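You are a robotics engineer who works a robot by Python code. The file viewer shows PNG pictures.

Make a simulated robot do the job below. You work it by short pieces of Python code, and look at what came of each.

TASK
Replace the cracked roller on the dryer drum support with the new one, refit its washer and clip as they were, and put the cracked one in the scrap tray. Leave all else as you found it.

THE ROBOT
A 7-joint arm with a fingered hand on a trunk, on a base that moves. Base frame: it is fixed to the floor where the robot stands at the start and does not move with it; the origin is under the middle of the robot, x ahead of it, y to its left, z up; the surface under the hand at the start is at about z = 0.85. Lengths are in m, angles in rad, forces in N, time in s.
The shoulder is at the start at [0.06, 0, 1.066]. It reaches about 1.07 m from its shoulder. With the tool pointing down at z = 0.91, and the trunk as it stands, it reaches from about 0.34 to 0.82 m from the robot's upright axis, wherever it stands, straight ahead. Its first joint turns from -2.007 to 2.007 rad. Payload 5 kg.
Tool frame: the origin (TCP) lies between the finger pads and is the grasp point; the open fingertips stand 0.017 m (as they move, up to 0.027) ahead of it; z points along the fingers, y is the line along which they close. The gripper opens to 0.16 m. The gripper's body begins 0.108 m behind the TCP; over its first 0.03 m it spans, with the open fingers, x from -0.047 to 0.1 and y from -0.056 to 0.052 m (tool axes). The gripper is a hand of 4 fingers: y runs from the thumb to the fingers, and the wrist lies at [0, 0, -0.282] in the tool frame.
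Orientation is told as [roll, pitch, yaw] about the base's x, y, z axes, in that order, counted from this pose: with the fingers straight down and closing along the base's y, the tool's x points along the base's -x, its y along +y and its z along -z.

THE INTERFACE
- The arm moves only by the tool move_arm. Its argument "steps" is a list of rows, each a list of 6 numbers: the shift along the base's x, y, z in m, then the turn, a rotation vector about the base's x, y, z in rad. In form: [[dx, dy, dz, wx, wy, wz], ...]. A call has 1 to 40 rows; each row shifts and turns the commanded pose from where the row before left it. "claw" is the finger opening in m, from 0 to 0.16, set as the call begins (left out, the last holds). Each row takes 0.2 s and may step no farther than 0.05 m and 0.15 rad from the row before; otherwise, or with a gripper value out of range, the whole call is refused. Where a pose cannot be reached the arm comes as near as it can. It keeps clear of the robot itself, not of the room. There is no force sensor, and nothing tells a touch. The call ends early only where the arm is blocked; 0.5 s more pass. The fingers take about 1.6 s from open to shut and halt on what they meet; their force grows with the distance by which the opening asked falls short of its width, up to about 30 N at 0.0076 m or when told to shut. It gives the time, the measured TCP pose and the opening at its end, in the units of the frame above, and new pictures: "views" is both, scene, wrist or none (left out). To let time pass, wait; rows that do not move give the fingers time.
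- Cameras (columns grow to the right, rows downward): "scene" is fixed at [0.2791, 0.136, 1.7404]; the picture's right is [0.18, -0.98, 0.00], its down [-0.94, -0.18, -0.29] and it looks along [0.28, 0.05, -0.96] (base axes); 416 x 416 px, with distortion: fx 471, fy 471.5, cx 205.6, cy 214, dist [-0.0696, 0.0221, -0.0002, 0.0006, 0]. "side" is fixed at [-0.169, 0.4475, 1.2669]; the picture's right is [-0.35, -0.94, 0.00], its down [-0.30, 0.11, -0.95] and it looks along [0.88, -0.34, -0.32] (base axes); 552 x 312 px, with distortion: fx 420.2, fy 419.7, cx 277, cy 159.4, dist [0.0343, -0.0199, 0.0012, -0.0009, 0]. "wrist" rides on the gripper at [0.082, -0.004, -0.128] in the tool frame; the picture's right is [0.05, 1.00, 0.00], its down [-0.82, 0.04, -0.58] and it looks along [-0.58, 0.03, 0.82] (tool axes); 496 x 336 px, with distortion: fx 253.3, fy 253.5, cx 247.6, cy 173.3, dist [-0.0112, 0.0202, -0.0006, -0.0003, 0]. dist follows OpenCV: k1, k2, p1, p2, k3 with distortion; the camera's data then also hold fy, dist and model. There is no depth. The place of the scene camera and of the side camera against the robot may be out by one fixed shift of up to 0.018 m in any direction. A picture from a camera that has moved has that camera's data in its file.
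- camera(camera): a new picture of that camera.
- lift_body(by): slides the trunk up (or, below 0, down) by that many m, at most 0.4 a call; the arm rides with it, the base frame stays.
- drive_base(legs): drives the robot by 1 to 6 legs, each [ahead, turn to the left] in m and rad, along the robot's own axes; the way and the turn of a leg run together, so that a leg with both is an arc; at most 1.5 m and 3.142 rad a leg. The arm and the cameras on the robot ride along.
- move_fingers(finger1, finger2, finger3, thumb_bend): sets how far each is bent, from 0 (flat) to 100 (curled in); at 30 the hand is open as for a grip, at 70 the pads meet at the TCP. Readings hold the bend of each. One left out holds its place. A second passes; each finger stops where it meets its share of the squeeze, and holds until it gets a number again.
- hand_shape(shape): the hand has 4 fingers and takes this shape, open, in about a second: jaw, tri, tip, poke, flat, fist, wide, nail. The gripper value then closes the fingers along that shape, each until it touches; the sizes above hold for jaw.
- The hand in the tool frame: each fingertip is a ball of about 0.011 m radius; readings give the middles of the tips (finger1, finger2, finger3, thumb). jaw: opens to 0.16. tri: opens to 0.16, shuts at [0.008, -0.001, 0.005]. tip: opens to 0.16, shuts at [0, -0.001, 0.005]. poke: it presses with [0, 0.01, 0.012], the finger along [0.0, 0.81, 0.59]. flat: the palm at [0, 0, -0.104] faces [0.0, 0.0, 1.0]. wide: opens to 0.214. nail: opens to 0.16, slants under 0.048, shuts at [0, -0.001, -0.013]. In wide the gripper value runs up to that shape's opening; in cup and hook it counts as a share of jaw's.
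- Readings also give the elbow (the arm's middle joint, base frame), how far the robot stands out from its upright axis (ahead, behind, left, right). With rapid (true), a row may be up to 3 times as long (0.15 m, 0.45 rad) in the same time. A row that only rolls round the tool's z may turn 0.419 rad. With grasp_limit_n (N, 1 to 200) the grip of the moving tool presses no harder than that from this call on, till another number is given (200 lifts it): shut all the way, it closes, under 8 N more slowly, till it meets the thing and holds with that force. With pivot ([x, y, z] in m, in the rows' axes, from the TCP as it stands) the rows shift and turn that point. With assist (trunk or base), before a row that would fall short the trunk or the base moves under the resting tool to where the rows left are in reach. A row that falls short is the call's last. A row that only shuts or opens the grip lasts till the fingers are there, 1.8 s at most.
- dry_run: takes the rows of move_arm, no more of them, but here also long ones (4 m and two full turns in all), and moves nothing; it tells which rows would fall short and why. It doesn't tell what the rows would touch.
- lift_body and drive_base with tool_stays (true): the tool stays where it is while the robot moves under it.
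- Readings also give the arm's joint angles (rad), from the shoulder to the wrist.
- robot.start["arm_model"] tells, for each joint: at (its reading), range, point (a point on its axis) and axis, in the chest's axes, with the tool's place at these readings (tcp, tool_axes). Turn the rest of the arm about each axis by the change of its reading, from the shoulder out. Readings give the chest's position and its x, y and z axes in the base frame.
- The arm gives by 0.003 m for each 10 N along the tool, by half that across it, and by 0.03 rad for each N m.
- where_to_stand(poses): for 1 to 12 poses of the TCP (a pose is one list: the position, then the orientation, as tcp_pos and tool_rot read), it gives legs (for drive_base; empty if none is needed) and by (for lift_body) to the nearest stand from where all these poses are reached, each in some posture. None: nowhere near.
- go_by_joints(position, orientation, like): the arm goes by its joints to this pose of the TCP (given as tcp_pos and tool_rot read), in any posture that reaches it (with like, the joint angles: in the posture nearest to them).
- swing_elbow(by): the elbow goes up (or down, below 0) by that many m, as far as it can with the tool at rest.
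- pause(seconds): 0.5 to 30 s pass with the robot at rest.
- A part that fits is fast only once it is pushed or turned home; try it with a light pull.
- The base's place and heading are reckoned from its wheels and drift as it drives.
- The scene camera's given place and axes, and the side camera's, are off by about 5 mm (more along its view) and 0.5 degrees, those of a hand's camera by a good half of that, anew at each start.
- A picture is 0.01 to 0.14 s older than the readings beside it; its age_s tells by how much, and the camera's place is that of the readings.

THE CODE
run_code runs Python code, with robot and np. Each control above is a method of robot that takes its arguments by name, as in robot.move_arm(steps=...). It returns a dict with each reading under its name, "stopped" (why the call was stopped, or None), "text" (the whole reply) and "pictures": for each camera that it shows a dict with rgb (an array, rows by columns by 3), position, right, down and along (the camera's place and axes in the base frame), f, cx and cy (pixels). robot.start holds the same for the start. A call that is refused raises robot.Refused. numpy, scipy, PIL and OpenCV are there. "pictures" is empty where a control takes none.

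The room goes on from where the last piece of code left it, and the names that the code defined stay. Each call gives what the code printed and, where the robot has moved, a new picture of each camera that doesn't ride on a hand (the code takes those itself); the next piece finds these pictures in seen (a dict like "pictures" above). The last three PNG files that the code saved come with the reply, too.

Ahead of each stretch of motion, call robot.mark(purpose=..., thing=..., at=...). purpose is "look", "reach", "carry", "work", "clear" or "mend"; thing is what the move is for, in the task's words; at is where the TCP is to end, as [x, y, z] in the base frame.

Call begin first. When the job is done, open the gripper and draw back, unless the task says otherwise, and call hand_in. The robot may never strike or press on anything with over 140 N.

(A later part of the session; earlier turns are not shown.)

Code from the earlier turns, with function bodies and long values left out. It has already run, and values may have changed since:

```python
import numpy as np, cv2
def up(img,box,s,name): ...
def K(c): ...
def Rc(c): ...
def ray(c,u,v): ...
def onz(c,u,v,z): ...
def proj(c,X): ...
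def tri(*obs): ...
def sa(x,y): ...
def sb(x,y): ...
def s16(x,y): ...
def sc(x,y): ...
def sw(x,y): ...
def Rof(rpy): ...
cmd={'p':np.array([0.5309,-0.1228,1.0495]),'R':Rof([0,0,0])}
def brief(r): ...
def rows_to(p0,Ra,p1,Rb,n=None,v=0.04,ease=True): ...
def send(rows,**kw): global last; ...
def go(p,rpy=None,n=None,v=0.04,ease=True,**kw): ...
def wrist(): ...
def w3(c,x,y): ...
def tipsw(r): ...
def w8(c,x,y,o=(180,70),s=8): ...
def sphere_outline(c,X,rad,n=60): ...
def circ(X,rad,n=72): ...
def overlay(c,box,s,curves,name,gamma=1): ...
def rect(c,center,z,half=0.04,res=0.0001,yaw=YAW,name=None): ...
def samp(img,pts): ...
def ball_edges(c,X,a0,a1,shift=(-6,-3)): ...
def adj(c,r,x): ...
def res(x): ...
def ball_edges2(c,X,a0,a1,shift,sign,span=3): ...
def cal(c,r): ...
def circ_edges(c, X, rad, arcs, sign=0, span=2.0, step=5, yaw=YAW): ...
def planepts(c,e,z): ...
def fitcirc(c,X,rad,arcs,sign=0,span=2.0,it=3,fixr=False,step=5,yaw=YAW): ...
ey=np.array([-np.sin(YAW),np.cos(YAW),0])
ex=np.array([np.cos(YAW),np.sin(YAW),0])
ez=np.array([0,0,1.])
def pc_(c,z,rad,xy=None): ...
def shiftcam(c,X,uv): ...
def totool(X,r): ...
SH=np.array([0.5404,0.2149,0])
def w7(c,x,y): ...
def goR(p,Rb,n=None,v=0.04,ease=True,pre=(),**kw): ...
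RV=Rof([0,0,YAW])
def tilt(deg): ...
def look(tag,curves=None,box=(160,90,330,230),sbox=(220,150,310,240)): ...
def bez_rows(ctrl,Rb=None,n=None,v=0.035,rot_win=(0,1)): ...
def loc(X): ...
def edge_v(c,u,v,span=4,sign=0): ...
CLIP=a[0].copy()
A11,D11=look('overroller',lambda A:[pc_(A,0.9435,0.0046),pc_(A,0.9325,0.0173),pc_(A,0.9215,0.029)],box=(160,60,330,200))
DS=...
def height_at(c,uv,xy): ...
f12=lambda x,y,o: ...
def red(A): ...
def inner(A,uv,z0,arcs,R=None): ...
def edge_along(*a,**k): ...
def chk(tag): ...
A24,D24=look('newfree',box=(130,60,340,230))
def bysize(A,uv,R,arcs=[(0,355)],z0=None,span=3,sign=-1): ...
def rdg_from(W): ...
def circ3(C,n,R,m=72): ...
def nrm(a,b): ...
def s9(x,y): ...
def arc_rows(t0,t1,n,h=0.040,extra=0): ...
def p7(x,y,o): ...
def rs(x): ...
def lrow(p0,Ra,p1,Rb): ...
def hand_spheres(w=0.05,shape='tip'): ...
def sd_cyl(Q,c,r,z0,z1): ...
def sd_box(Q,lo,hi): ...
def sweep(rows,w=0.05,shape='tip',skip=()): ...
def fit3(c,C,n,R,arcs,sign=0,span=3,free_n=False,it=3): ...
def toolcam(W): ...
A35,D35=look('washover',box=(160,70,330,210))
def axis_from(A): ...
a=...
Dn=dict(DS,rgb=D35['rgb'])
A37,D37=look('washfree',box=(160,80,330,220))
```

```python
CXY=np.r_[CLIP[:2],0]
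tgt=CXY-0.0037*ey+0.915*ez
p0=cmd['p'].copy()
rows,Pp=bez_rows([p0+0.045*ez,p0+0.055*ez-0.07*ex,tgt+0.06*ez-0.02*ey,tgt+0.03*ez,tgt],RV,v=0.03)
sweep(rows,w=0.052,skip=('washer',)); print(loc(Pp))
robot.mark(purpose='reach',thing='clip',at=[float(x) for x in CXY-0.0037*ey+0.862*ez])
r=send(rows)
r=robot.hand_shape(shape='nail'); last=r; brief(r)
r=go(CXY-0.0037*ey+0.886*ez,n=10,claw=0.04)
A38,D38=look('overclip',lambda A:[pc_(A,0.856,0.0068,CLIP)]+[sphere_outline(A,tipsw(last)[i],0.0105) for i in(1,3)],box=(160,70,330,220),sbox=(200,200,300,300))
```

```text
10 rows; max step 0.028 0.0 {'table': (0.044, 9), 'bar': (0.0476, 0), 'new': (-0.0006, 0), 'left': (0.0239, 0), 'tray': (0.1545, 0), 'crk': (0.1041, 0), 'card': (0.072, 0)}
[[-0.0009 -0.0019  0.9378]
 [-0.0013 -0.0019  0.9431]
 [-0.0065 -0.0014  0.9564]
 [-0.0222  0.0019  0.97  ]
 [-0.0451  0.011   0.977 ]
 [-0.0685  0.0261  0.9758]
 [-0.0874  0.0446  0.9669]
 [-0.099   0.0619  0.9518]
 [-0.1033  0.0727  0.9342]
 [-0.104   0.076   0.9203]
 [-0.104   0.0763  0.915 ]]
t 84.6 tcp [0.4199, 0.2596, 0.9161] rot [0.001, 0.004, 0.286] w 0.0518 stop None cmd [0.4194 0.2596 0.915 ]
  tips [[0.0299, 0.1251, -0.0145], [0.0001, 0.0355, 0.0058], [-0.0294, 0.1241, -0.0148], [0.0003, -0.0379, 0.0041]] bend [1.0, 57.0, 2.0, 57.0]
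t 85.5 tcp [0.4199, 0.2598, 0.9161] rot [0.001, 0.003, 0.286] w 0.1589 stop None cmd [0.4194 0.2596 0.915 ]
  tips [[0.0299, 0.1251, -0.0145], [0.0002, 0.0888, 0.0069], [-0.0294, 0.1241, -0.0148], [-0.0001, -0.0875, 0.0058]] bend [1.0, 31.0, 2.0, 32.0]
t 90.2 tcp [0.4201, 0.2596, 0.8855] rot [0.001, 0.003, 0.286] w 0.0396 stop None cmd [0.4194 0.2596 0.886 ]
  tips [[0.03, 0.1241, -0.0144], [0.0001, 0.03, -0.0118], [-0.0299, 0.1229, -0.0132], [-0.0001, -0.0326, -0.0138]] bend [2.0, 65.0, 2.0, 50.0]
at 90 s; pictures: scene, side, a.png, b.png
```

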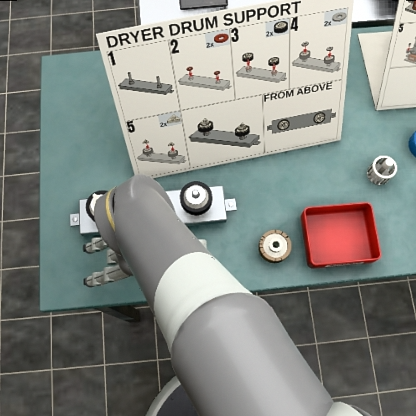

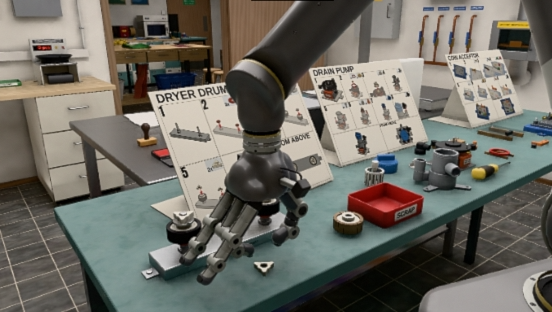

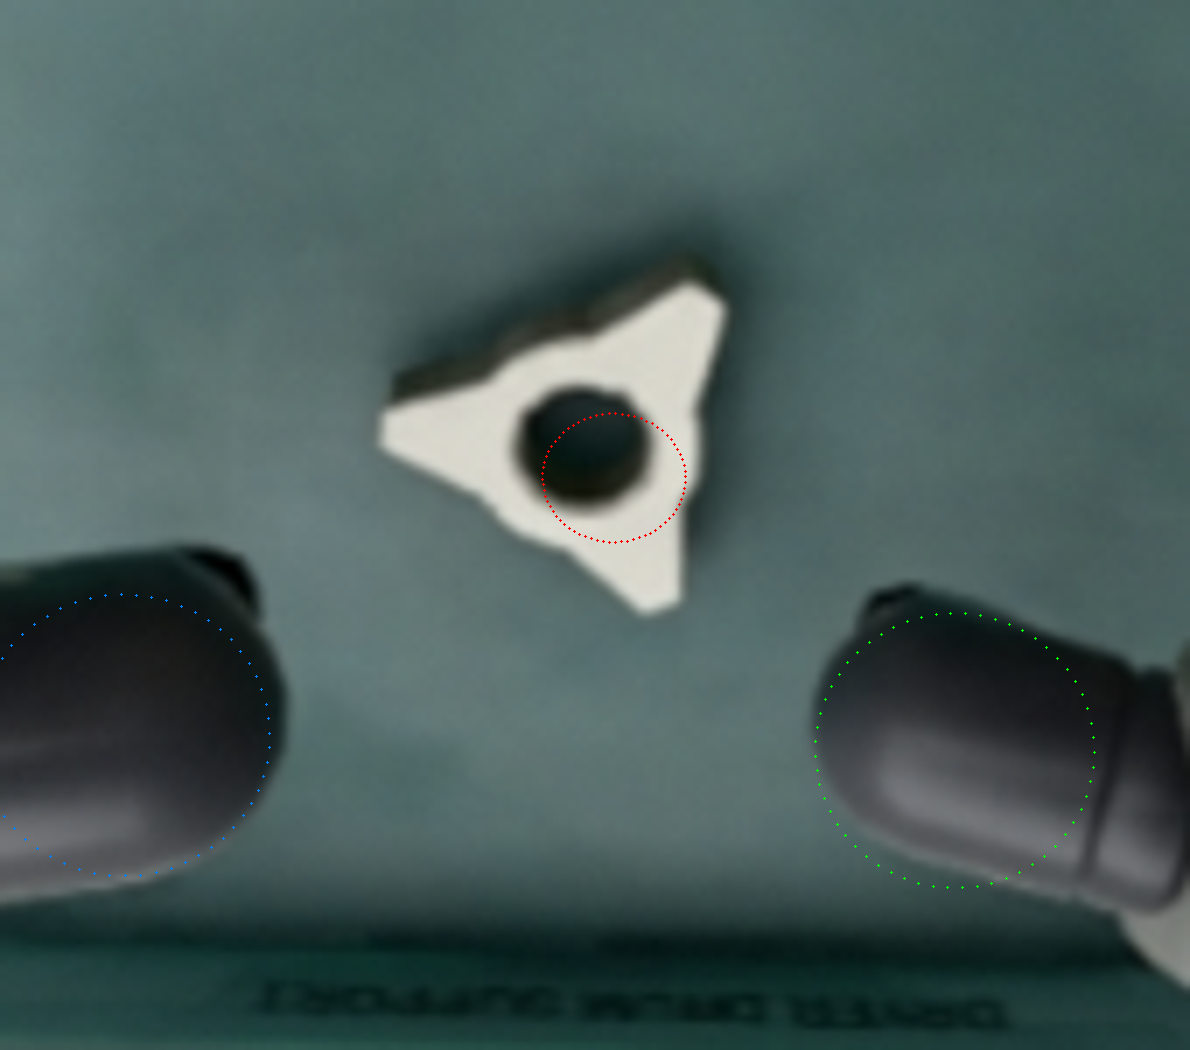

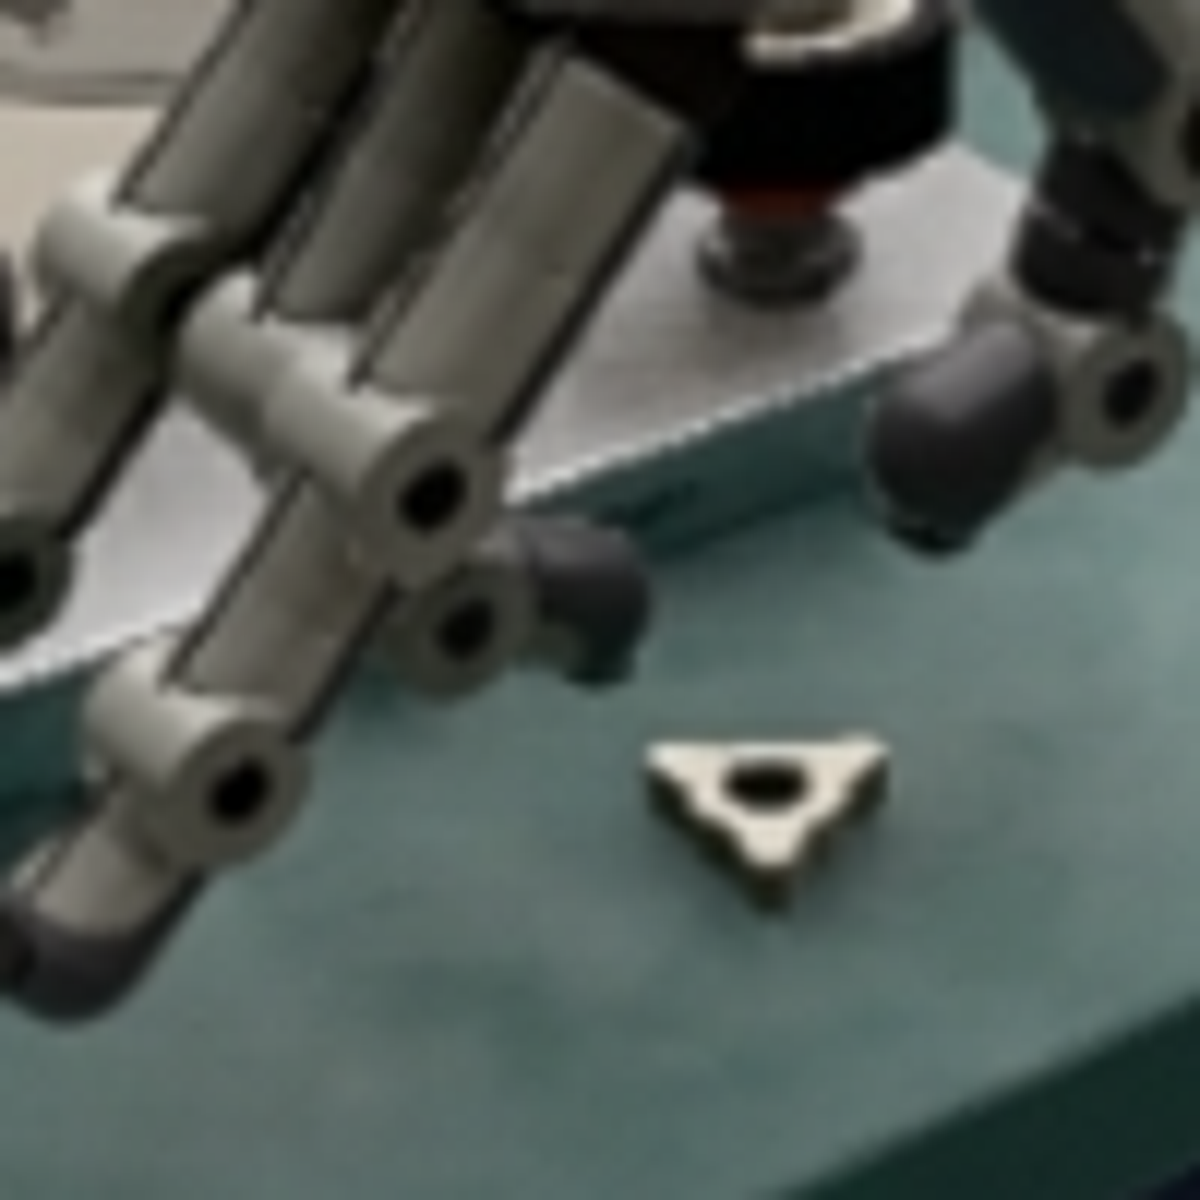

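```python
a=fitcirc(A38,onz(A38,160+583/7,70+447/7,0.856),0.0066,[(0,350)],1,span=2,step=10); CLIP=a[0].copy(); print('clip',loc(CLIP),a[1])
ang=[]
for p in[(379,430),(709,292),(664,607)]:
    q=onz(A38,*p7(*p,(160,70)),0.856)-CLIP; an=np.degrees(np.arctan2(q[1],q[0])); ang.append(an); print(np.linalg.norm(q).round(4),an)
Tc=toolcam(A38); b=fit3(Tc,onz(Tc,160+583/7,70+447/7,0.0295),np.array([0,0,-1.]),0.0066,[(0,350)],1,span=2); print('tool (by ray)',onz(Tc,*proj(A38,CLIP)[0],last['tcp_pos'][2]-0.856))
```

```text
clip [[-0.1071  0.0769  0.856 ]] 0.006389641014577295
0.0192 -76.4882142631064
0.0191 162.59300573923895
0.0191 43.51308779247364
tool (by ray) [0.0023 0.0005 0.0295]
at 90 s; pictures: none, as the robot has not moved
```

```python
RC=Rof([0,0,np.radians(13.2)])
tgt=cmd['p']-0.0020*ex-0.0026*ey; tgt[2]=0.8492
p0=cmd['p'].copy()
rows,Pp=bez_rows([np.r_[tgt[:2],0.876],np.r_[tgt[:2],0.865],tgt],RC,n=8,rot_win=(0,0.7))
robot.mark(purpose='reach',thing='clip',at=[float(x) for x in tgt])
r=send(rows)
A39,D39=look('atclip',lambda A:[sphere_outline(A,tipsw(last)[i],0.0105) for i in(1,3)],box=(160,100,330,230),sbox=(200,210,300,300))
```

```text
t 92.1 tcp [0.4191, 0.2568, 0.8485] rot [0.0, 0.005, 0.239] w 0.0395 stop None cmd [0.4182 0.2565 0.8492]
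  tips [[0.03, 0.1241, -0.0144], [0.0001, 0.03, -0.0118], [-0.0299, 0.1229, -0.0132], [-0.0001, -0.0326, -0.0138]] bend [2.0, 65.0, 2.0, 50.0]
at 92 s; pictures: scene, side, a.png, b.png
```

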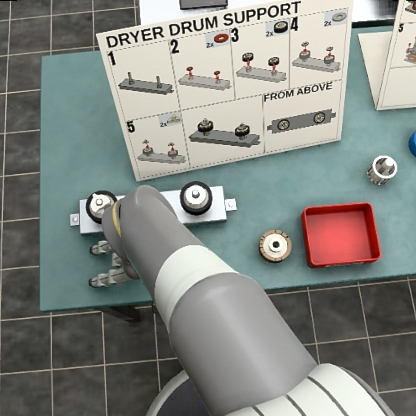

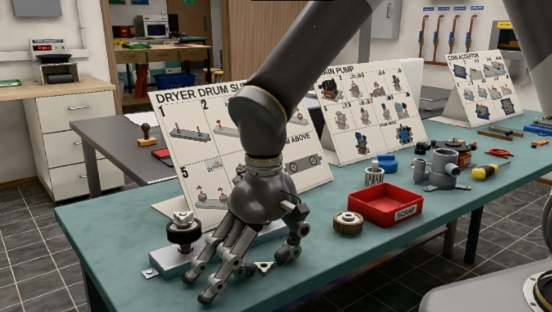

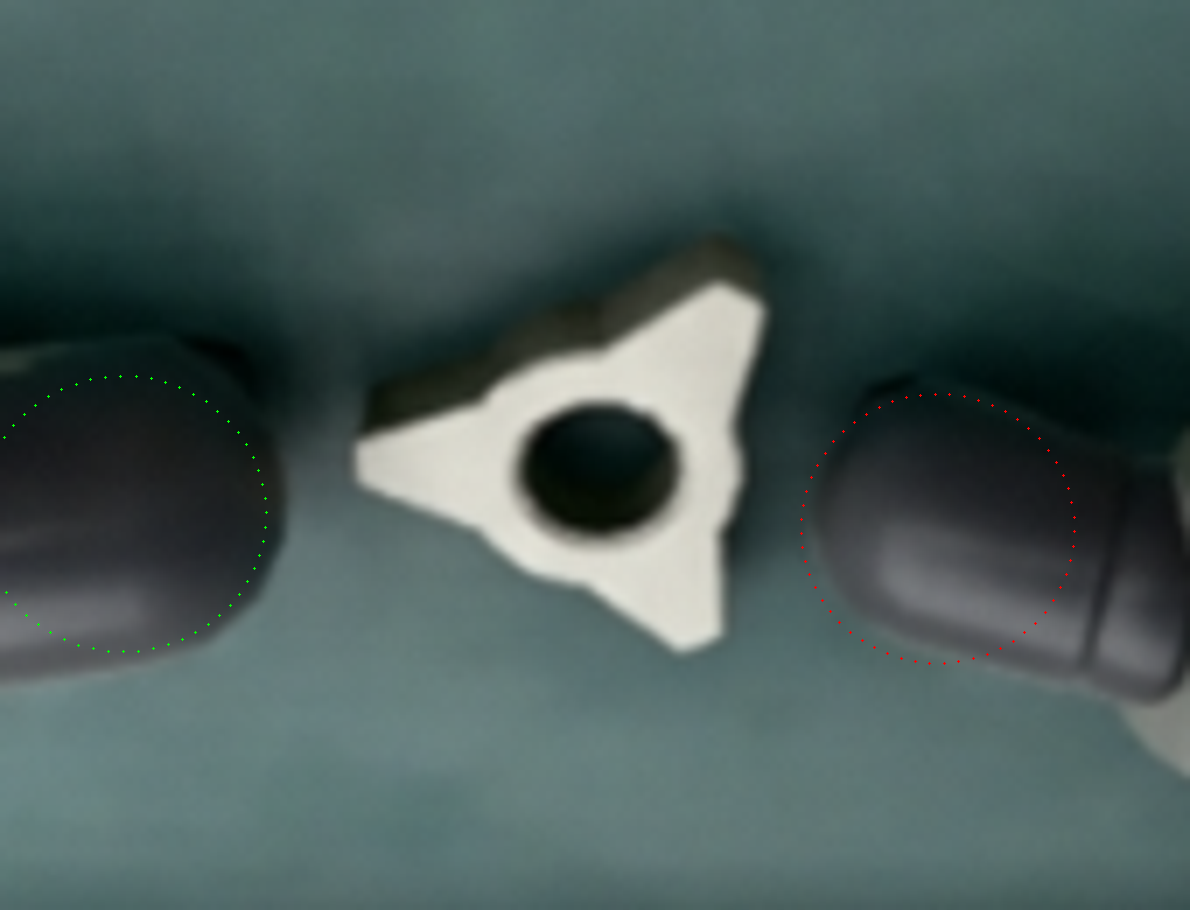

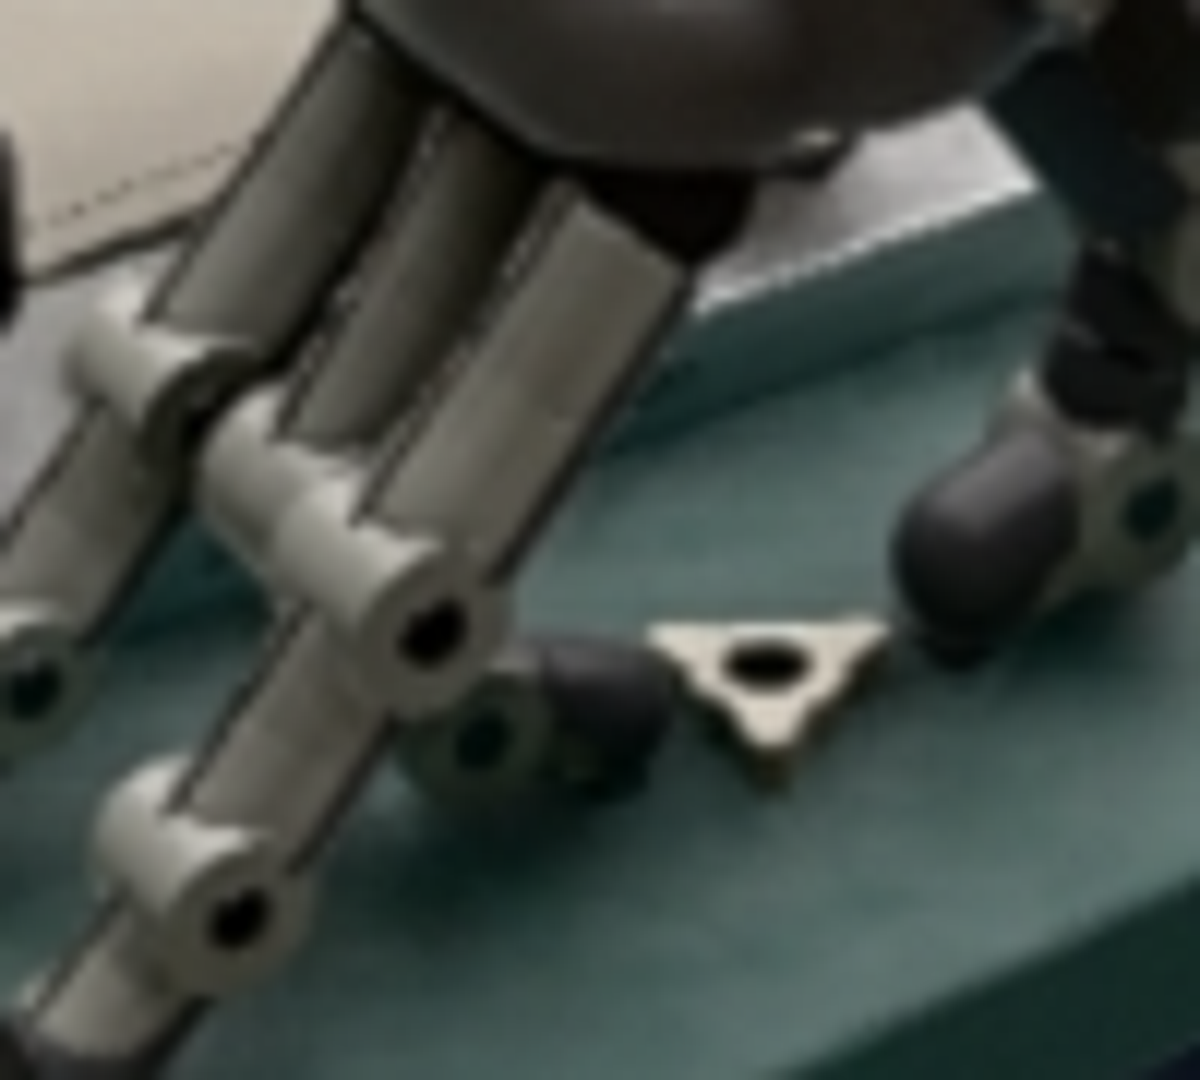

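```python
r=send([[0,0,-0.0006,0,0,0]])
r=send([[0]*6],claw=0.0,grasp_limit_n=5)
Wg=wrist(); up(Wg['rgb'],(160,100,330,230),7,'c.png')
robot.mark(purpose='carry',thing='clip',at=[float(x) for x in SH+0.935*ez])
r=send([[0,0,d,0,0,0] for d in (0.004,0.008,0.008)])
A40,D40=look('clipup2',box=(160,100,330,230),sbox=(200,200,300,300))
```

```text
t 92.4 tcp [0.4191, 0.257, 0.8483] rot [0.0, 0.005, 0.239] w 0.0396 stop None cmd [0.4182 0.2565 0.8486]
  tips [[0.03, 0.1241, -0.0144], [0.0001, 0.03, -0.0118], [-0.0299, 0.1229, -0.0132], [-0.0001, -0.0326, -0.0138]] bend [2.0, 65.0, 2.0, 50.0]
t 93.1 tcp [0.4191, 0.2567, 0.8481] rot [-0.002, 0.005, 0.237] w 0.031 stop None cmd [0.4182 0.2565 0.8486]
  tips [[0.0304, 0.1232, -0.0131], [0.0003, 0.0236, -0.0114], [-0.0301, 0.1223, -0.0114], [-0.0008, -0.028, -0.014]] bend [2.0, 69.0, 3.0, 53.0]
t 94.2 tcp [0.418, 0.2552, 0.8692] rot [0.0, 0.003, 0.237] w 0.0248 stop None cmd [0.4182 0.2565 0.8686]
  tips [[0.0309, 0.1071, -0.0013], [-0.0007, 0.0219, -0.0114], [-0.0306, 0.1095, -0.0031], [-0.0008, -0.028, -0.014]] bend [17.0, 70.0, 13.0, 53.0]
at 94 s; pictures: scene, side, c.png, a.png, b.png
```

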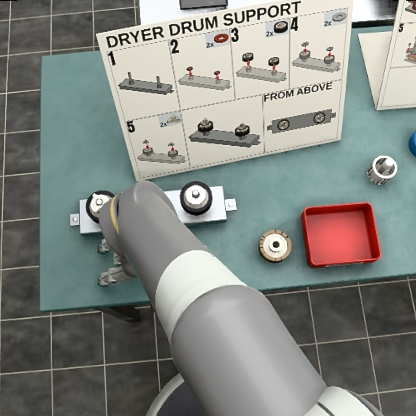

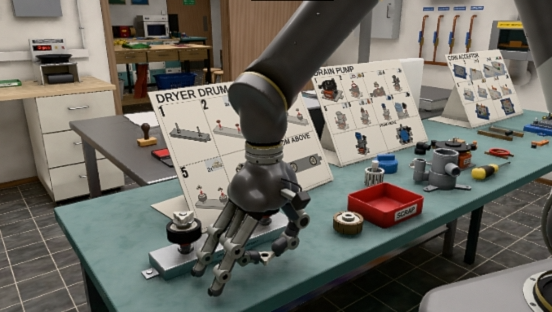

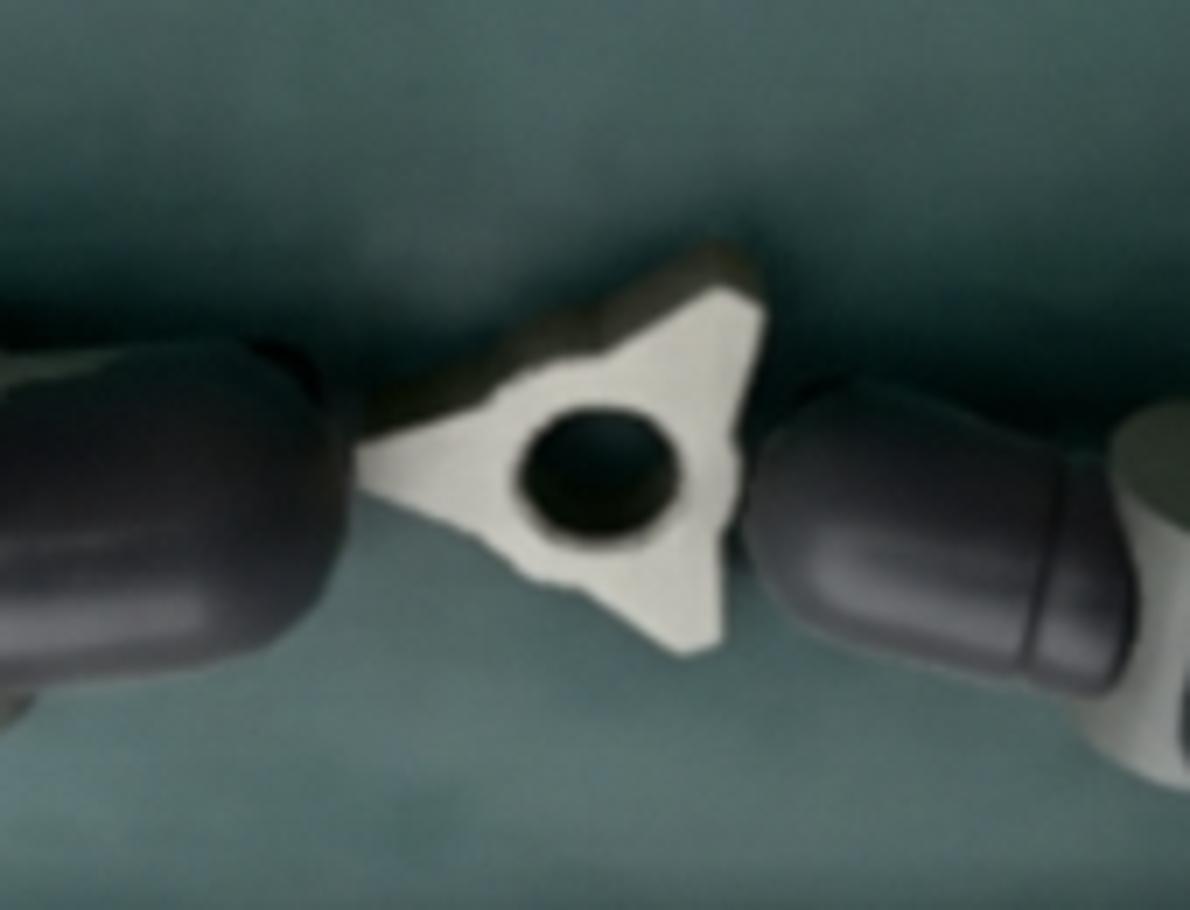

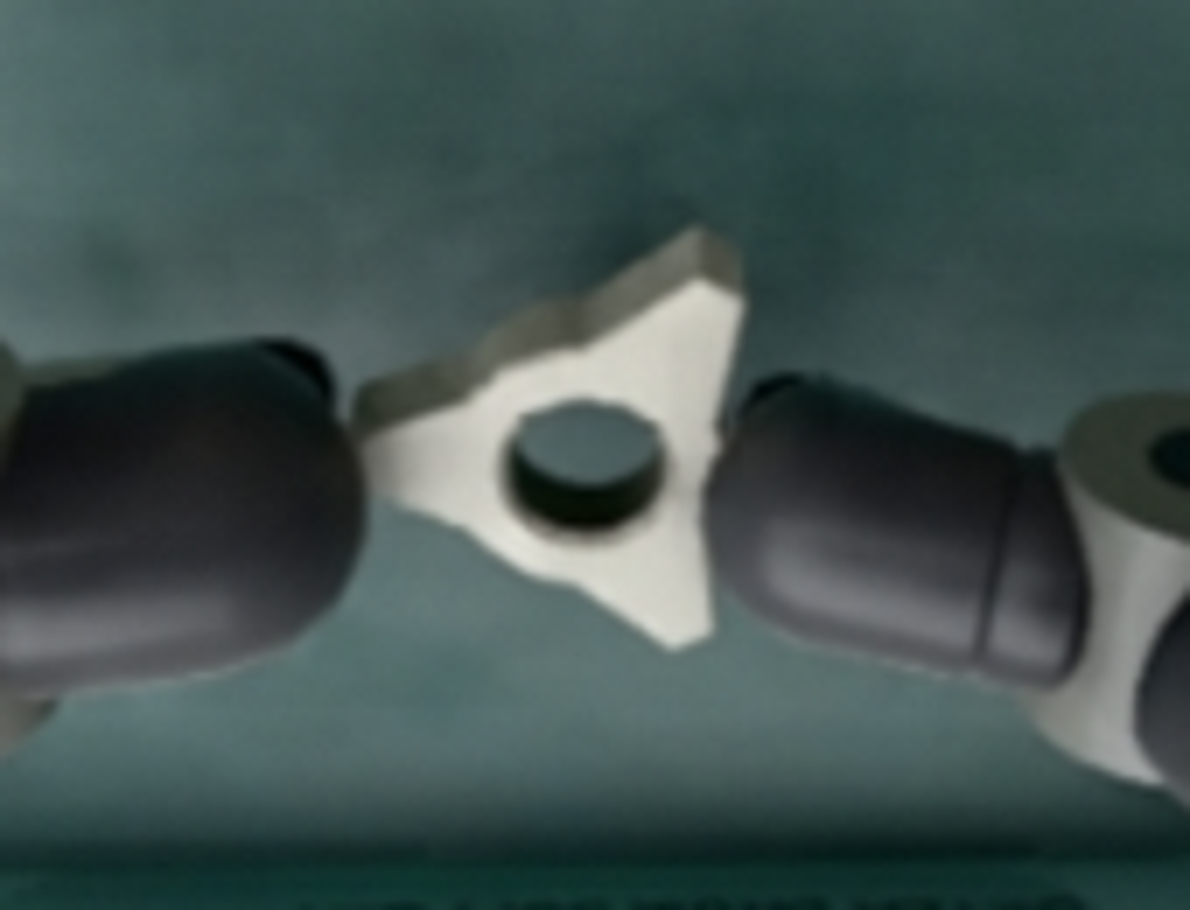

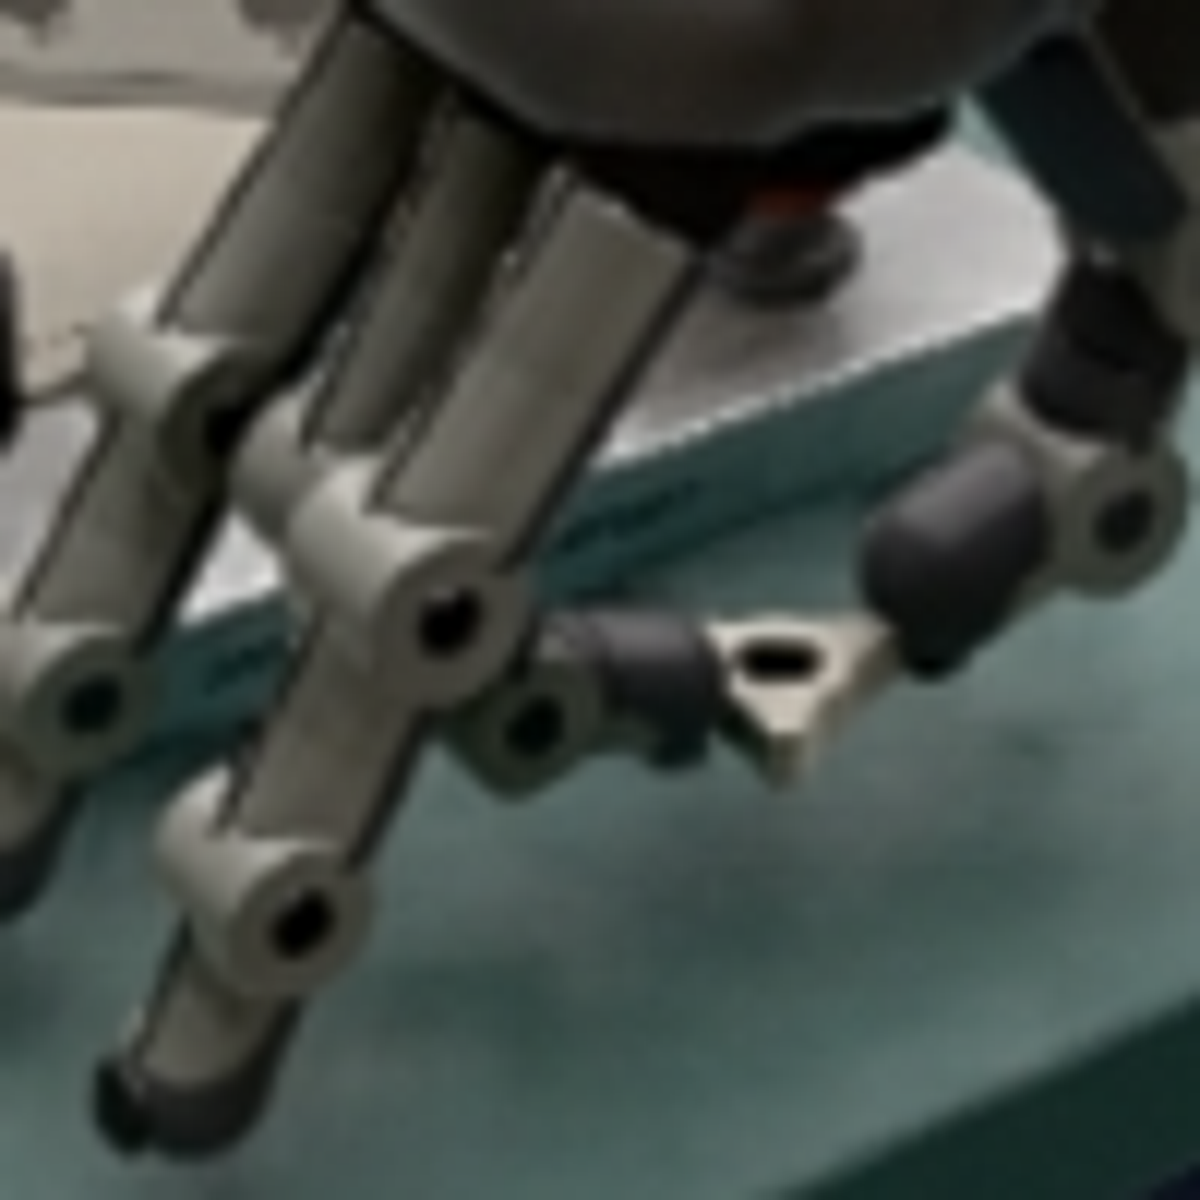

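```python
Tc=toolcam(A40)
b=fit3(Tc,onz(Tc,160+584/7,100+468/7,-0.007),np.array([0,0,-1.]),0.0065,[(0,350)],1,span=2); print('by size',b[0])
INC=onz(Tc,*proj(Tc,b[0])[0],-0.007); print('in hand',INC)
for p in[(720,290),(694,640)]:
    q=onz(Tc,*p7(*p,(160,100)),-0.007)-INC; print(np.linalg.norm(q).round(4),np.degrees(np.arctan2(q[0],q[1])))
tgt=SH+0.9515*ez-RV@np.array([INC[0],INC[1],0])-0.0009*ex+0.0001*ey
p0=cmd['p'].copy()
rows,Pp=bez_rows([p0+0.09*ez,p0+0.13*ez-0.04*ey,tgt-0.05*ex+0.03*ez,tgt+0.022*ez,tgt],RV,v=0.026)
print(loc(Pp)); sweep(rows,w=0.03,skip=('washer',))
r=send(rows)
A41,D41=look('clipover',box=(160,80,330,230))
```

```text
by size [-0.0001  0.0012 -0.0059]
in hand [ 0.0006  0.0012 -0.007 ]
0.0187 59.85236038296177
0.0196 -59.29730069199431
[[-0.106   0.0737  0.8686]
 [-0.106   0.0737  0.8724]
 [-0.106   0.0733  0.8828]
 [-0.1058  0.0718  0.8986]
 [-0.105   0.0679  0.9184]
 [-0.1021  0.0605  0.9402]
 [-0.0947  0.0482  0.9605]
 [-0.08    0.0325  0.9741]
 [-0.06    0.0182  0.9784]
 [-0.0392  0.0082  0.9764]
 [-0.0208  0.0022  0.9709]
 [-0.0071 -0.0005  0.9633]
 [-0.0009 -0.001   0.9552]
 [-0.0003 -0.0011  0.9515]]
13 rows; max step 0.025 0.006 {'table': (-0.0011, 0), 'bar': (0.0234, 0), 'new': (-0.001, 12), 'left': (0.0271, 0), 'tray': (0.1689, 12), 'crk': (0.1176, 12), 'card': (0.0769, 12)}
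t 97.2 tcp [0.5421, 0.2127, 0.9508] rot [-0.003, 0.0, 0.276] w 0.0245 stop None cmd [0.5404 0.2138 0.9515]
  tips [[0.0302, 0.1098, -0.003], [-0.0007, 0.0219, -0.0114], [-0.0294, 0.1121, -0.0047], [-0.0008, -0.028, -0.014]] bend [15.0, 70.0, 13.0, 53.0]
at 97 s; pictures: scene, side, a.png, b.png
```

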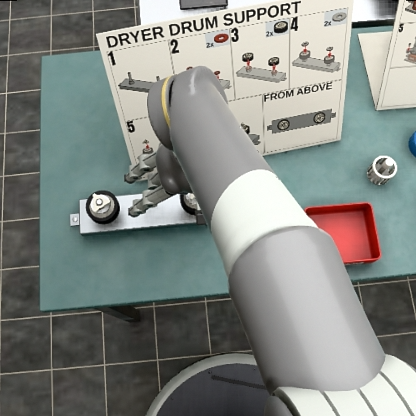

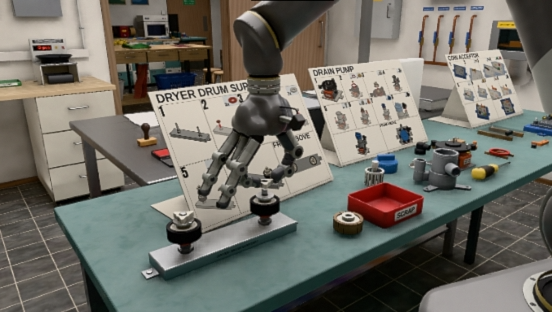

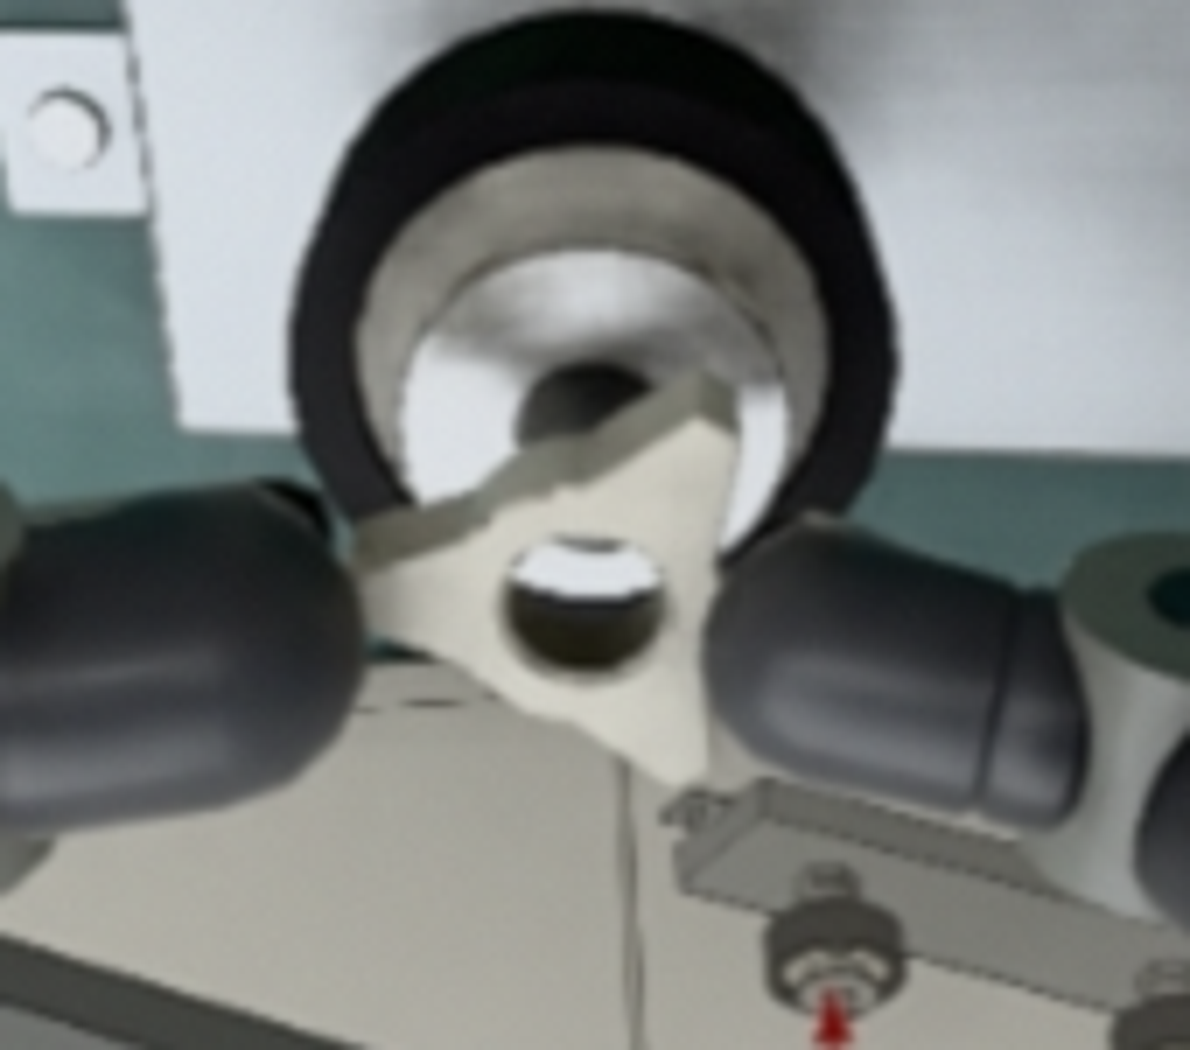

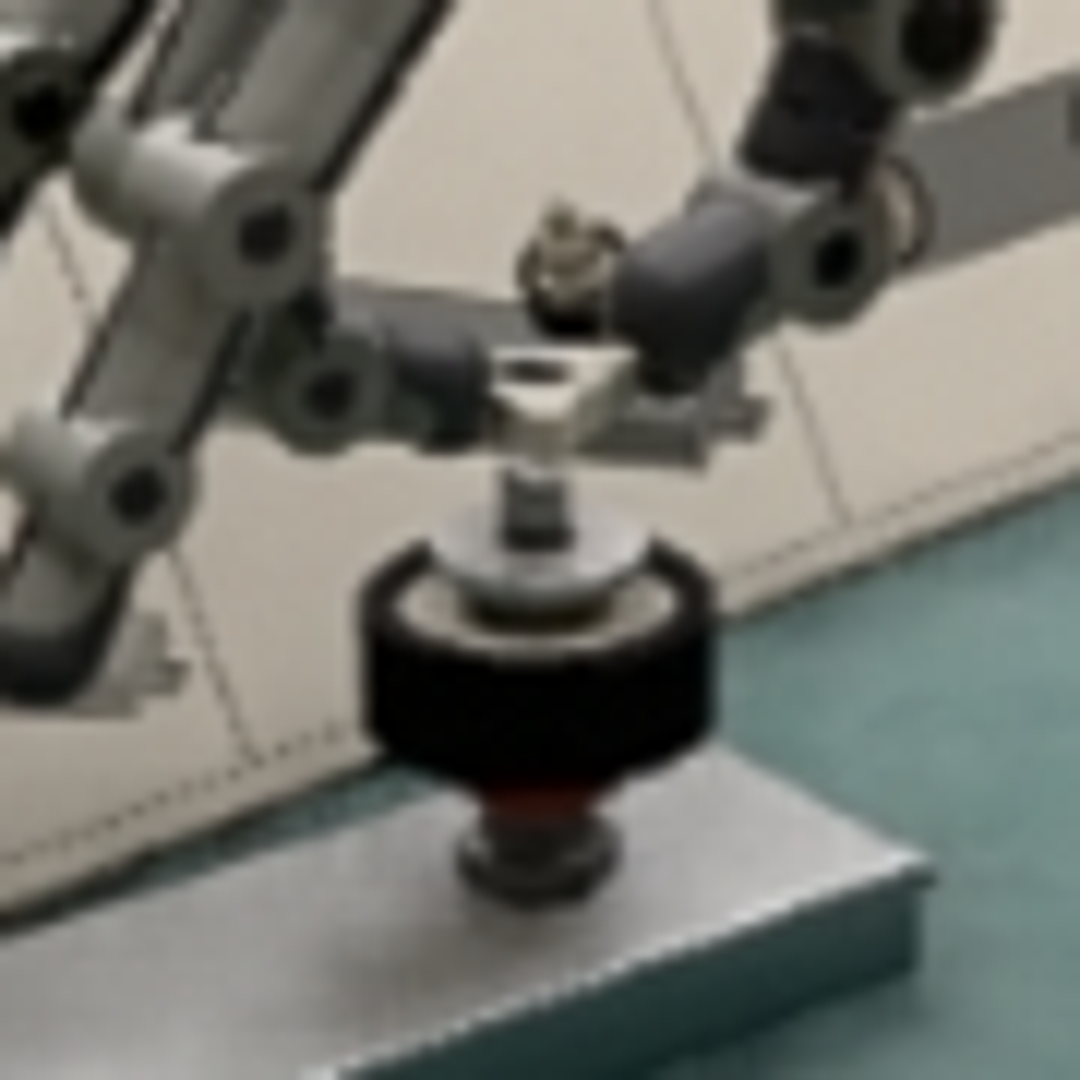

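```python
X,R_,e=axis_from(A41); print('roller inner',loc(X),R_,e)
a=fitcirc(A41,[*SH[:2],0.9325],0.0174,[(-200,-75),(-15,25)],-1,span=4); print('washer',loc(a[0]),a[1],a[3])
X,R_,e=axis_from(A37); print('37 roller inner',loc(X),R_,e)
a=fitcirc(A37,[*SH[:2],0.9325],0.0174,[(0,355)],-1,span=4); print('37 washer',loc(a[0]),a[1],a[3])
a=fitcirc(A37,onz(A37,*p7(595,605,(160,80)),0.9435),0.0046,[(0,350)],-1,step=10); print('37 shaft',loc(a[0]),a[1],a[3])
Tc=toolcam(A41); 
for z in(0.957,0.958,0.959,0.960):
    q=onz(A41,*proj(Tc,INC)[0],z); print(z,loc(q))
Dn=dict(DS,rgb=D41['rgb'])
for z in (0.9595,): overlay(Dn,(245,165,290,215),20,[pc_(Dn,z,0.0068),pc_(Dn,0.9435,0.0046),pc_(Dn,0.935,0.0056),pc_(Dn,0.9315,0.0174)],'b.png',0.9)
overlay(A41,(205,105,285,200),11,[pc_(A41,0.9435,0.0046),pc_(A41,0.942,0.0056),proj(Tc,circ(INC,0.0066))],'a.png',0.8)
```

```text
roller inner [[-0.0008  0.0004  0.9192]] 0.02238608726617115 0.10846253574463977
washer [[-0.0013  0.0005  0.9325]] 0.017479484152308808 0.10666346303265378
37 roller inner [[ 0.0003 -0.0007  0.9192]] 0.02251166065974912 0.13009189098465818
37 washer [[-0.0007 -0.0006  0.9325]] 0.017437858334794963 0.07439565012458058
37 shaft [[-0.0004 -0.0002  0.9435]] 0.004433566801072529 0.052629859513483604
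0.957 [[0.0008 0.0002 0.957 ]]
0.958 [[0.0001 0.0002 0.958 ]]
0.959 [[-0.0006  0.0002  0.959 ]]
0.96 [[-0.0012  0.0002  0.96  ]]
at 97 s; pictures: b.png, a.png
```

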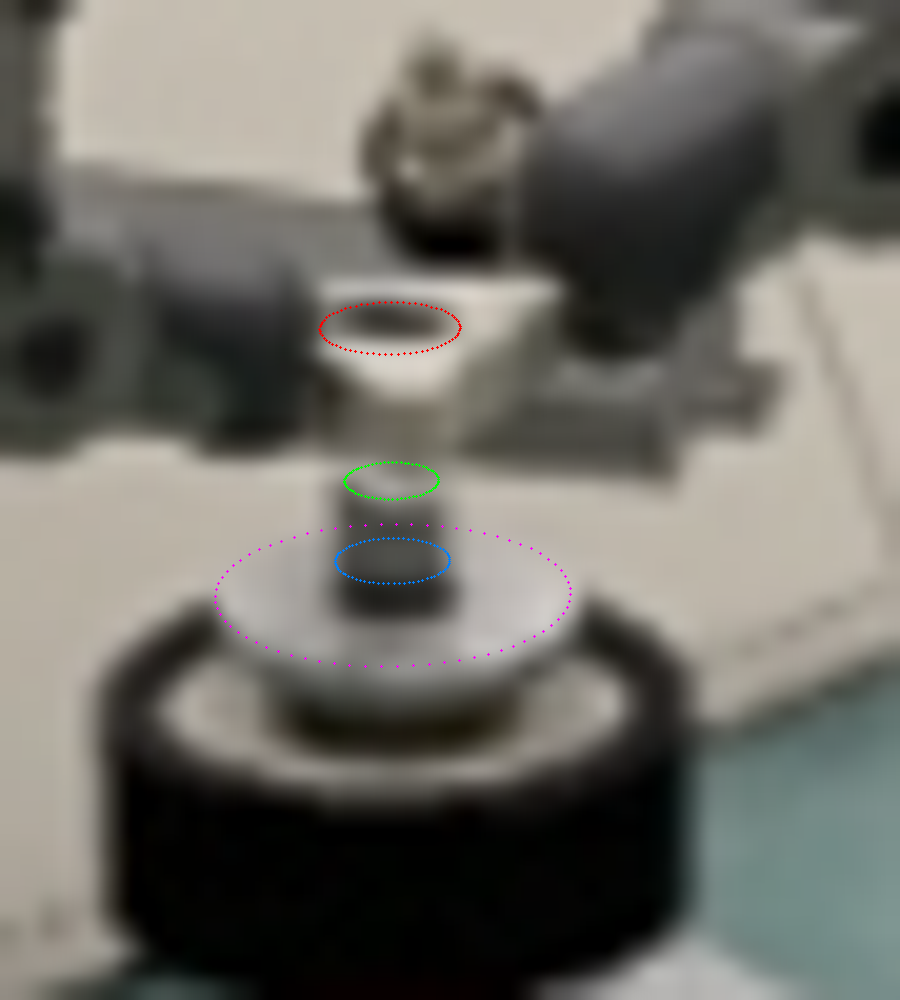

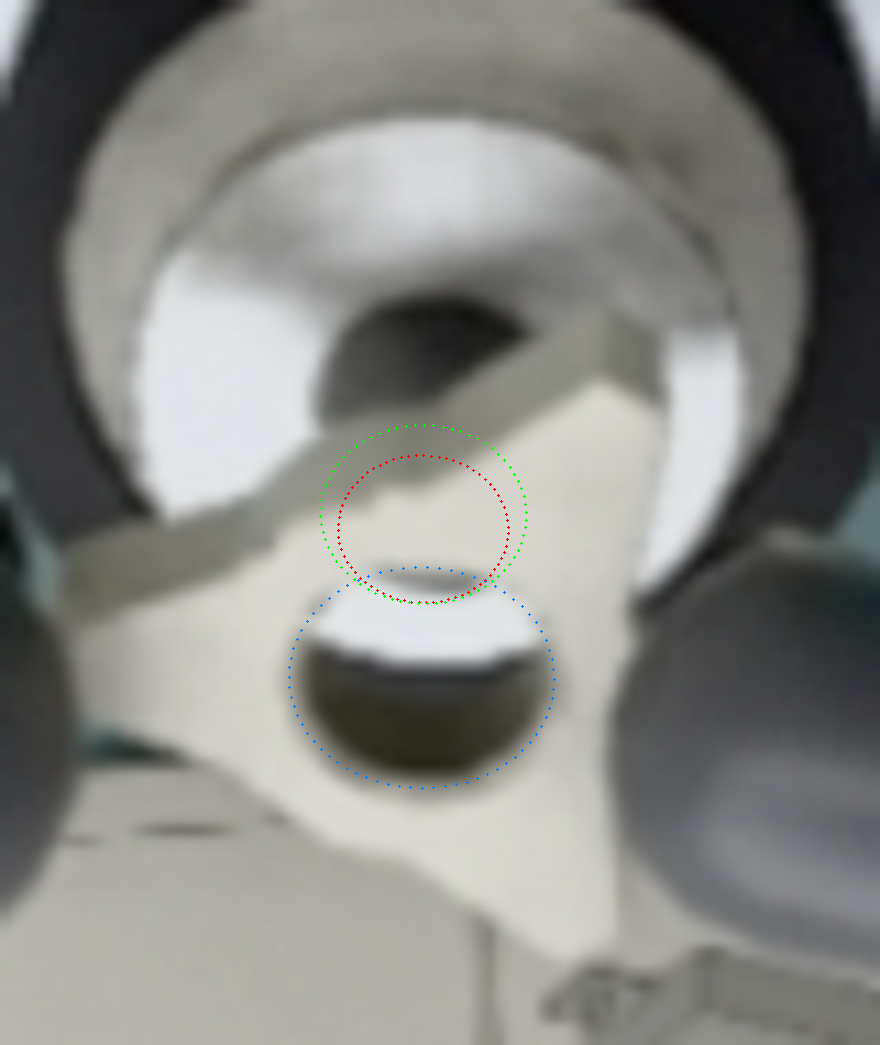

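```python
r=go(cmd['p']-0.0125*ez,n=6)
A42,D42=look('clipin1',box=(160,90,330,230))
```

```text
t 98.7 tcp [0.5411, 0.2143, 0.9383] rot [-0.002, 0.0, 0.276] w 0.0245 stop None cmd [0.5404 0.2138 0.939 ]
  tips [[0.0302, 0.1098, -0.003], [-0.0007, 0.0219, -0.0114], [-0.0301, 0.1106, -0.0038], [-0.0008, -0.028, -0.014]] bend [15.0, 70.0, 14.0, 53.0]
at 99 s; pictures: scene, side, a.png, b.png
```

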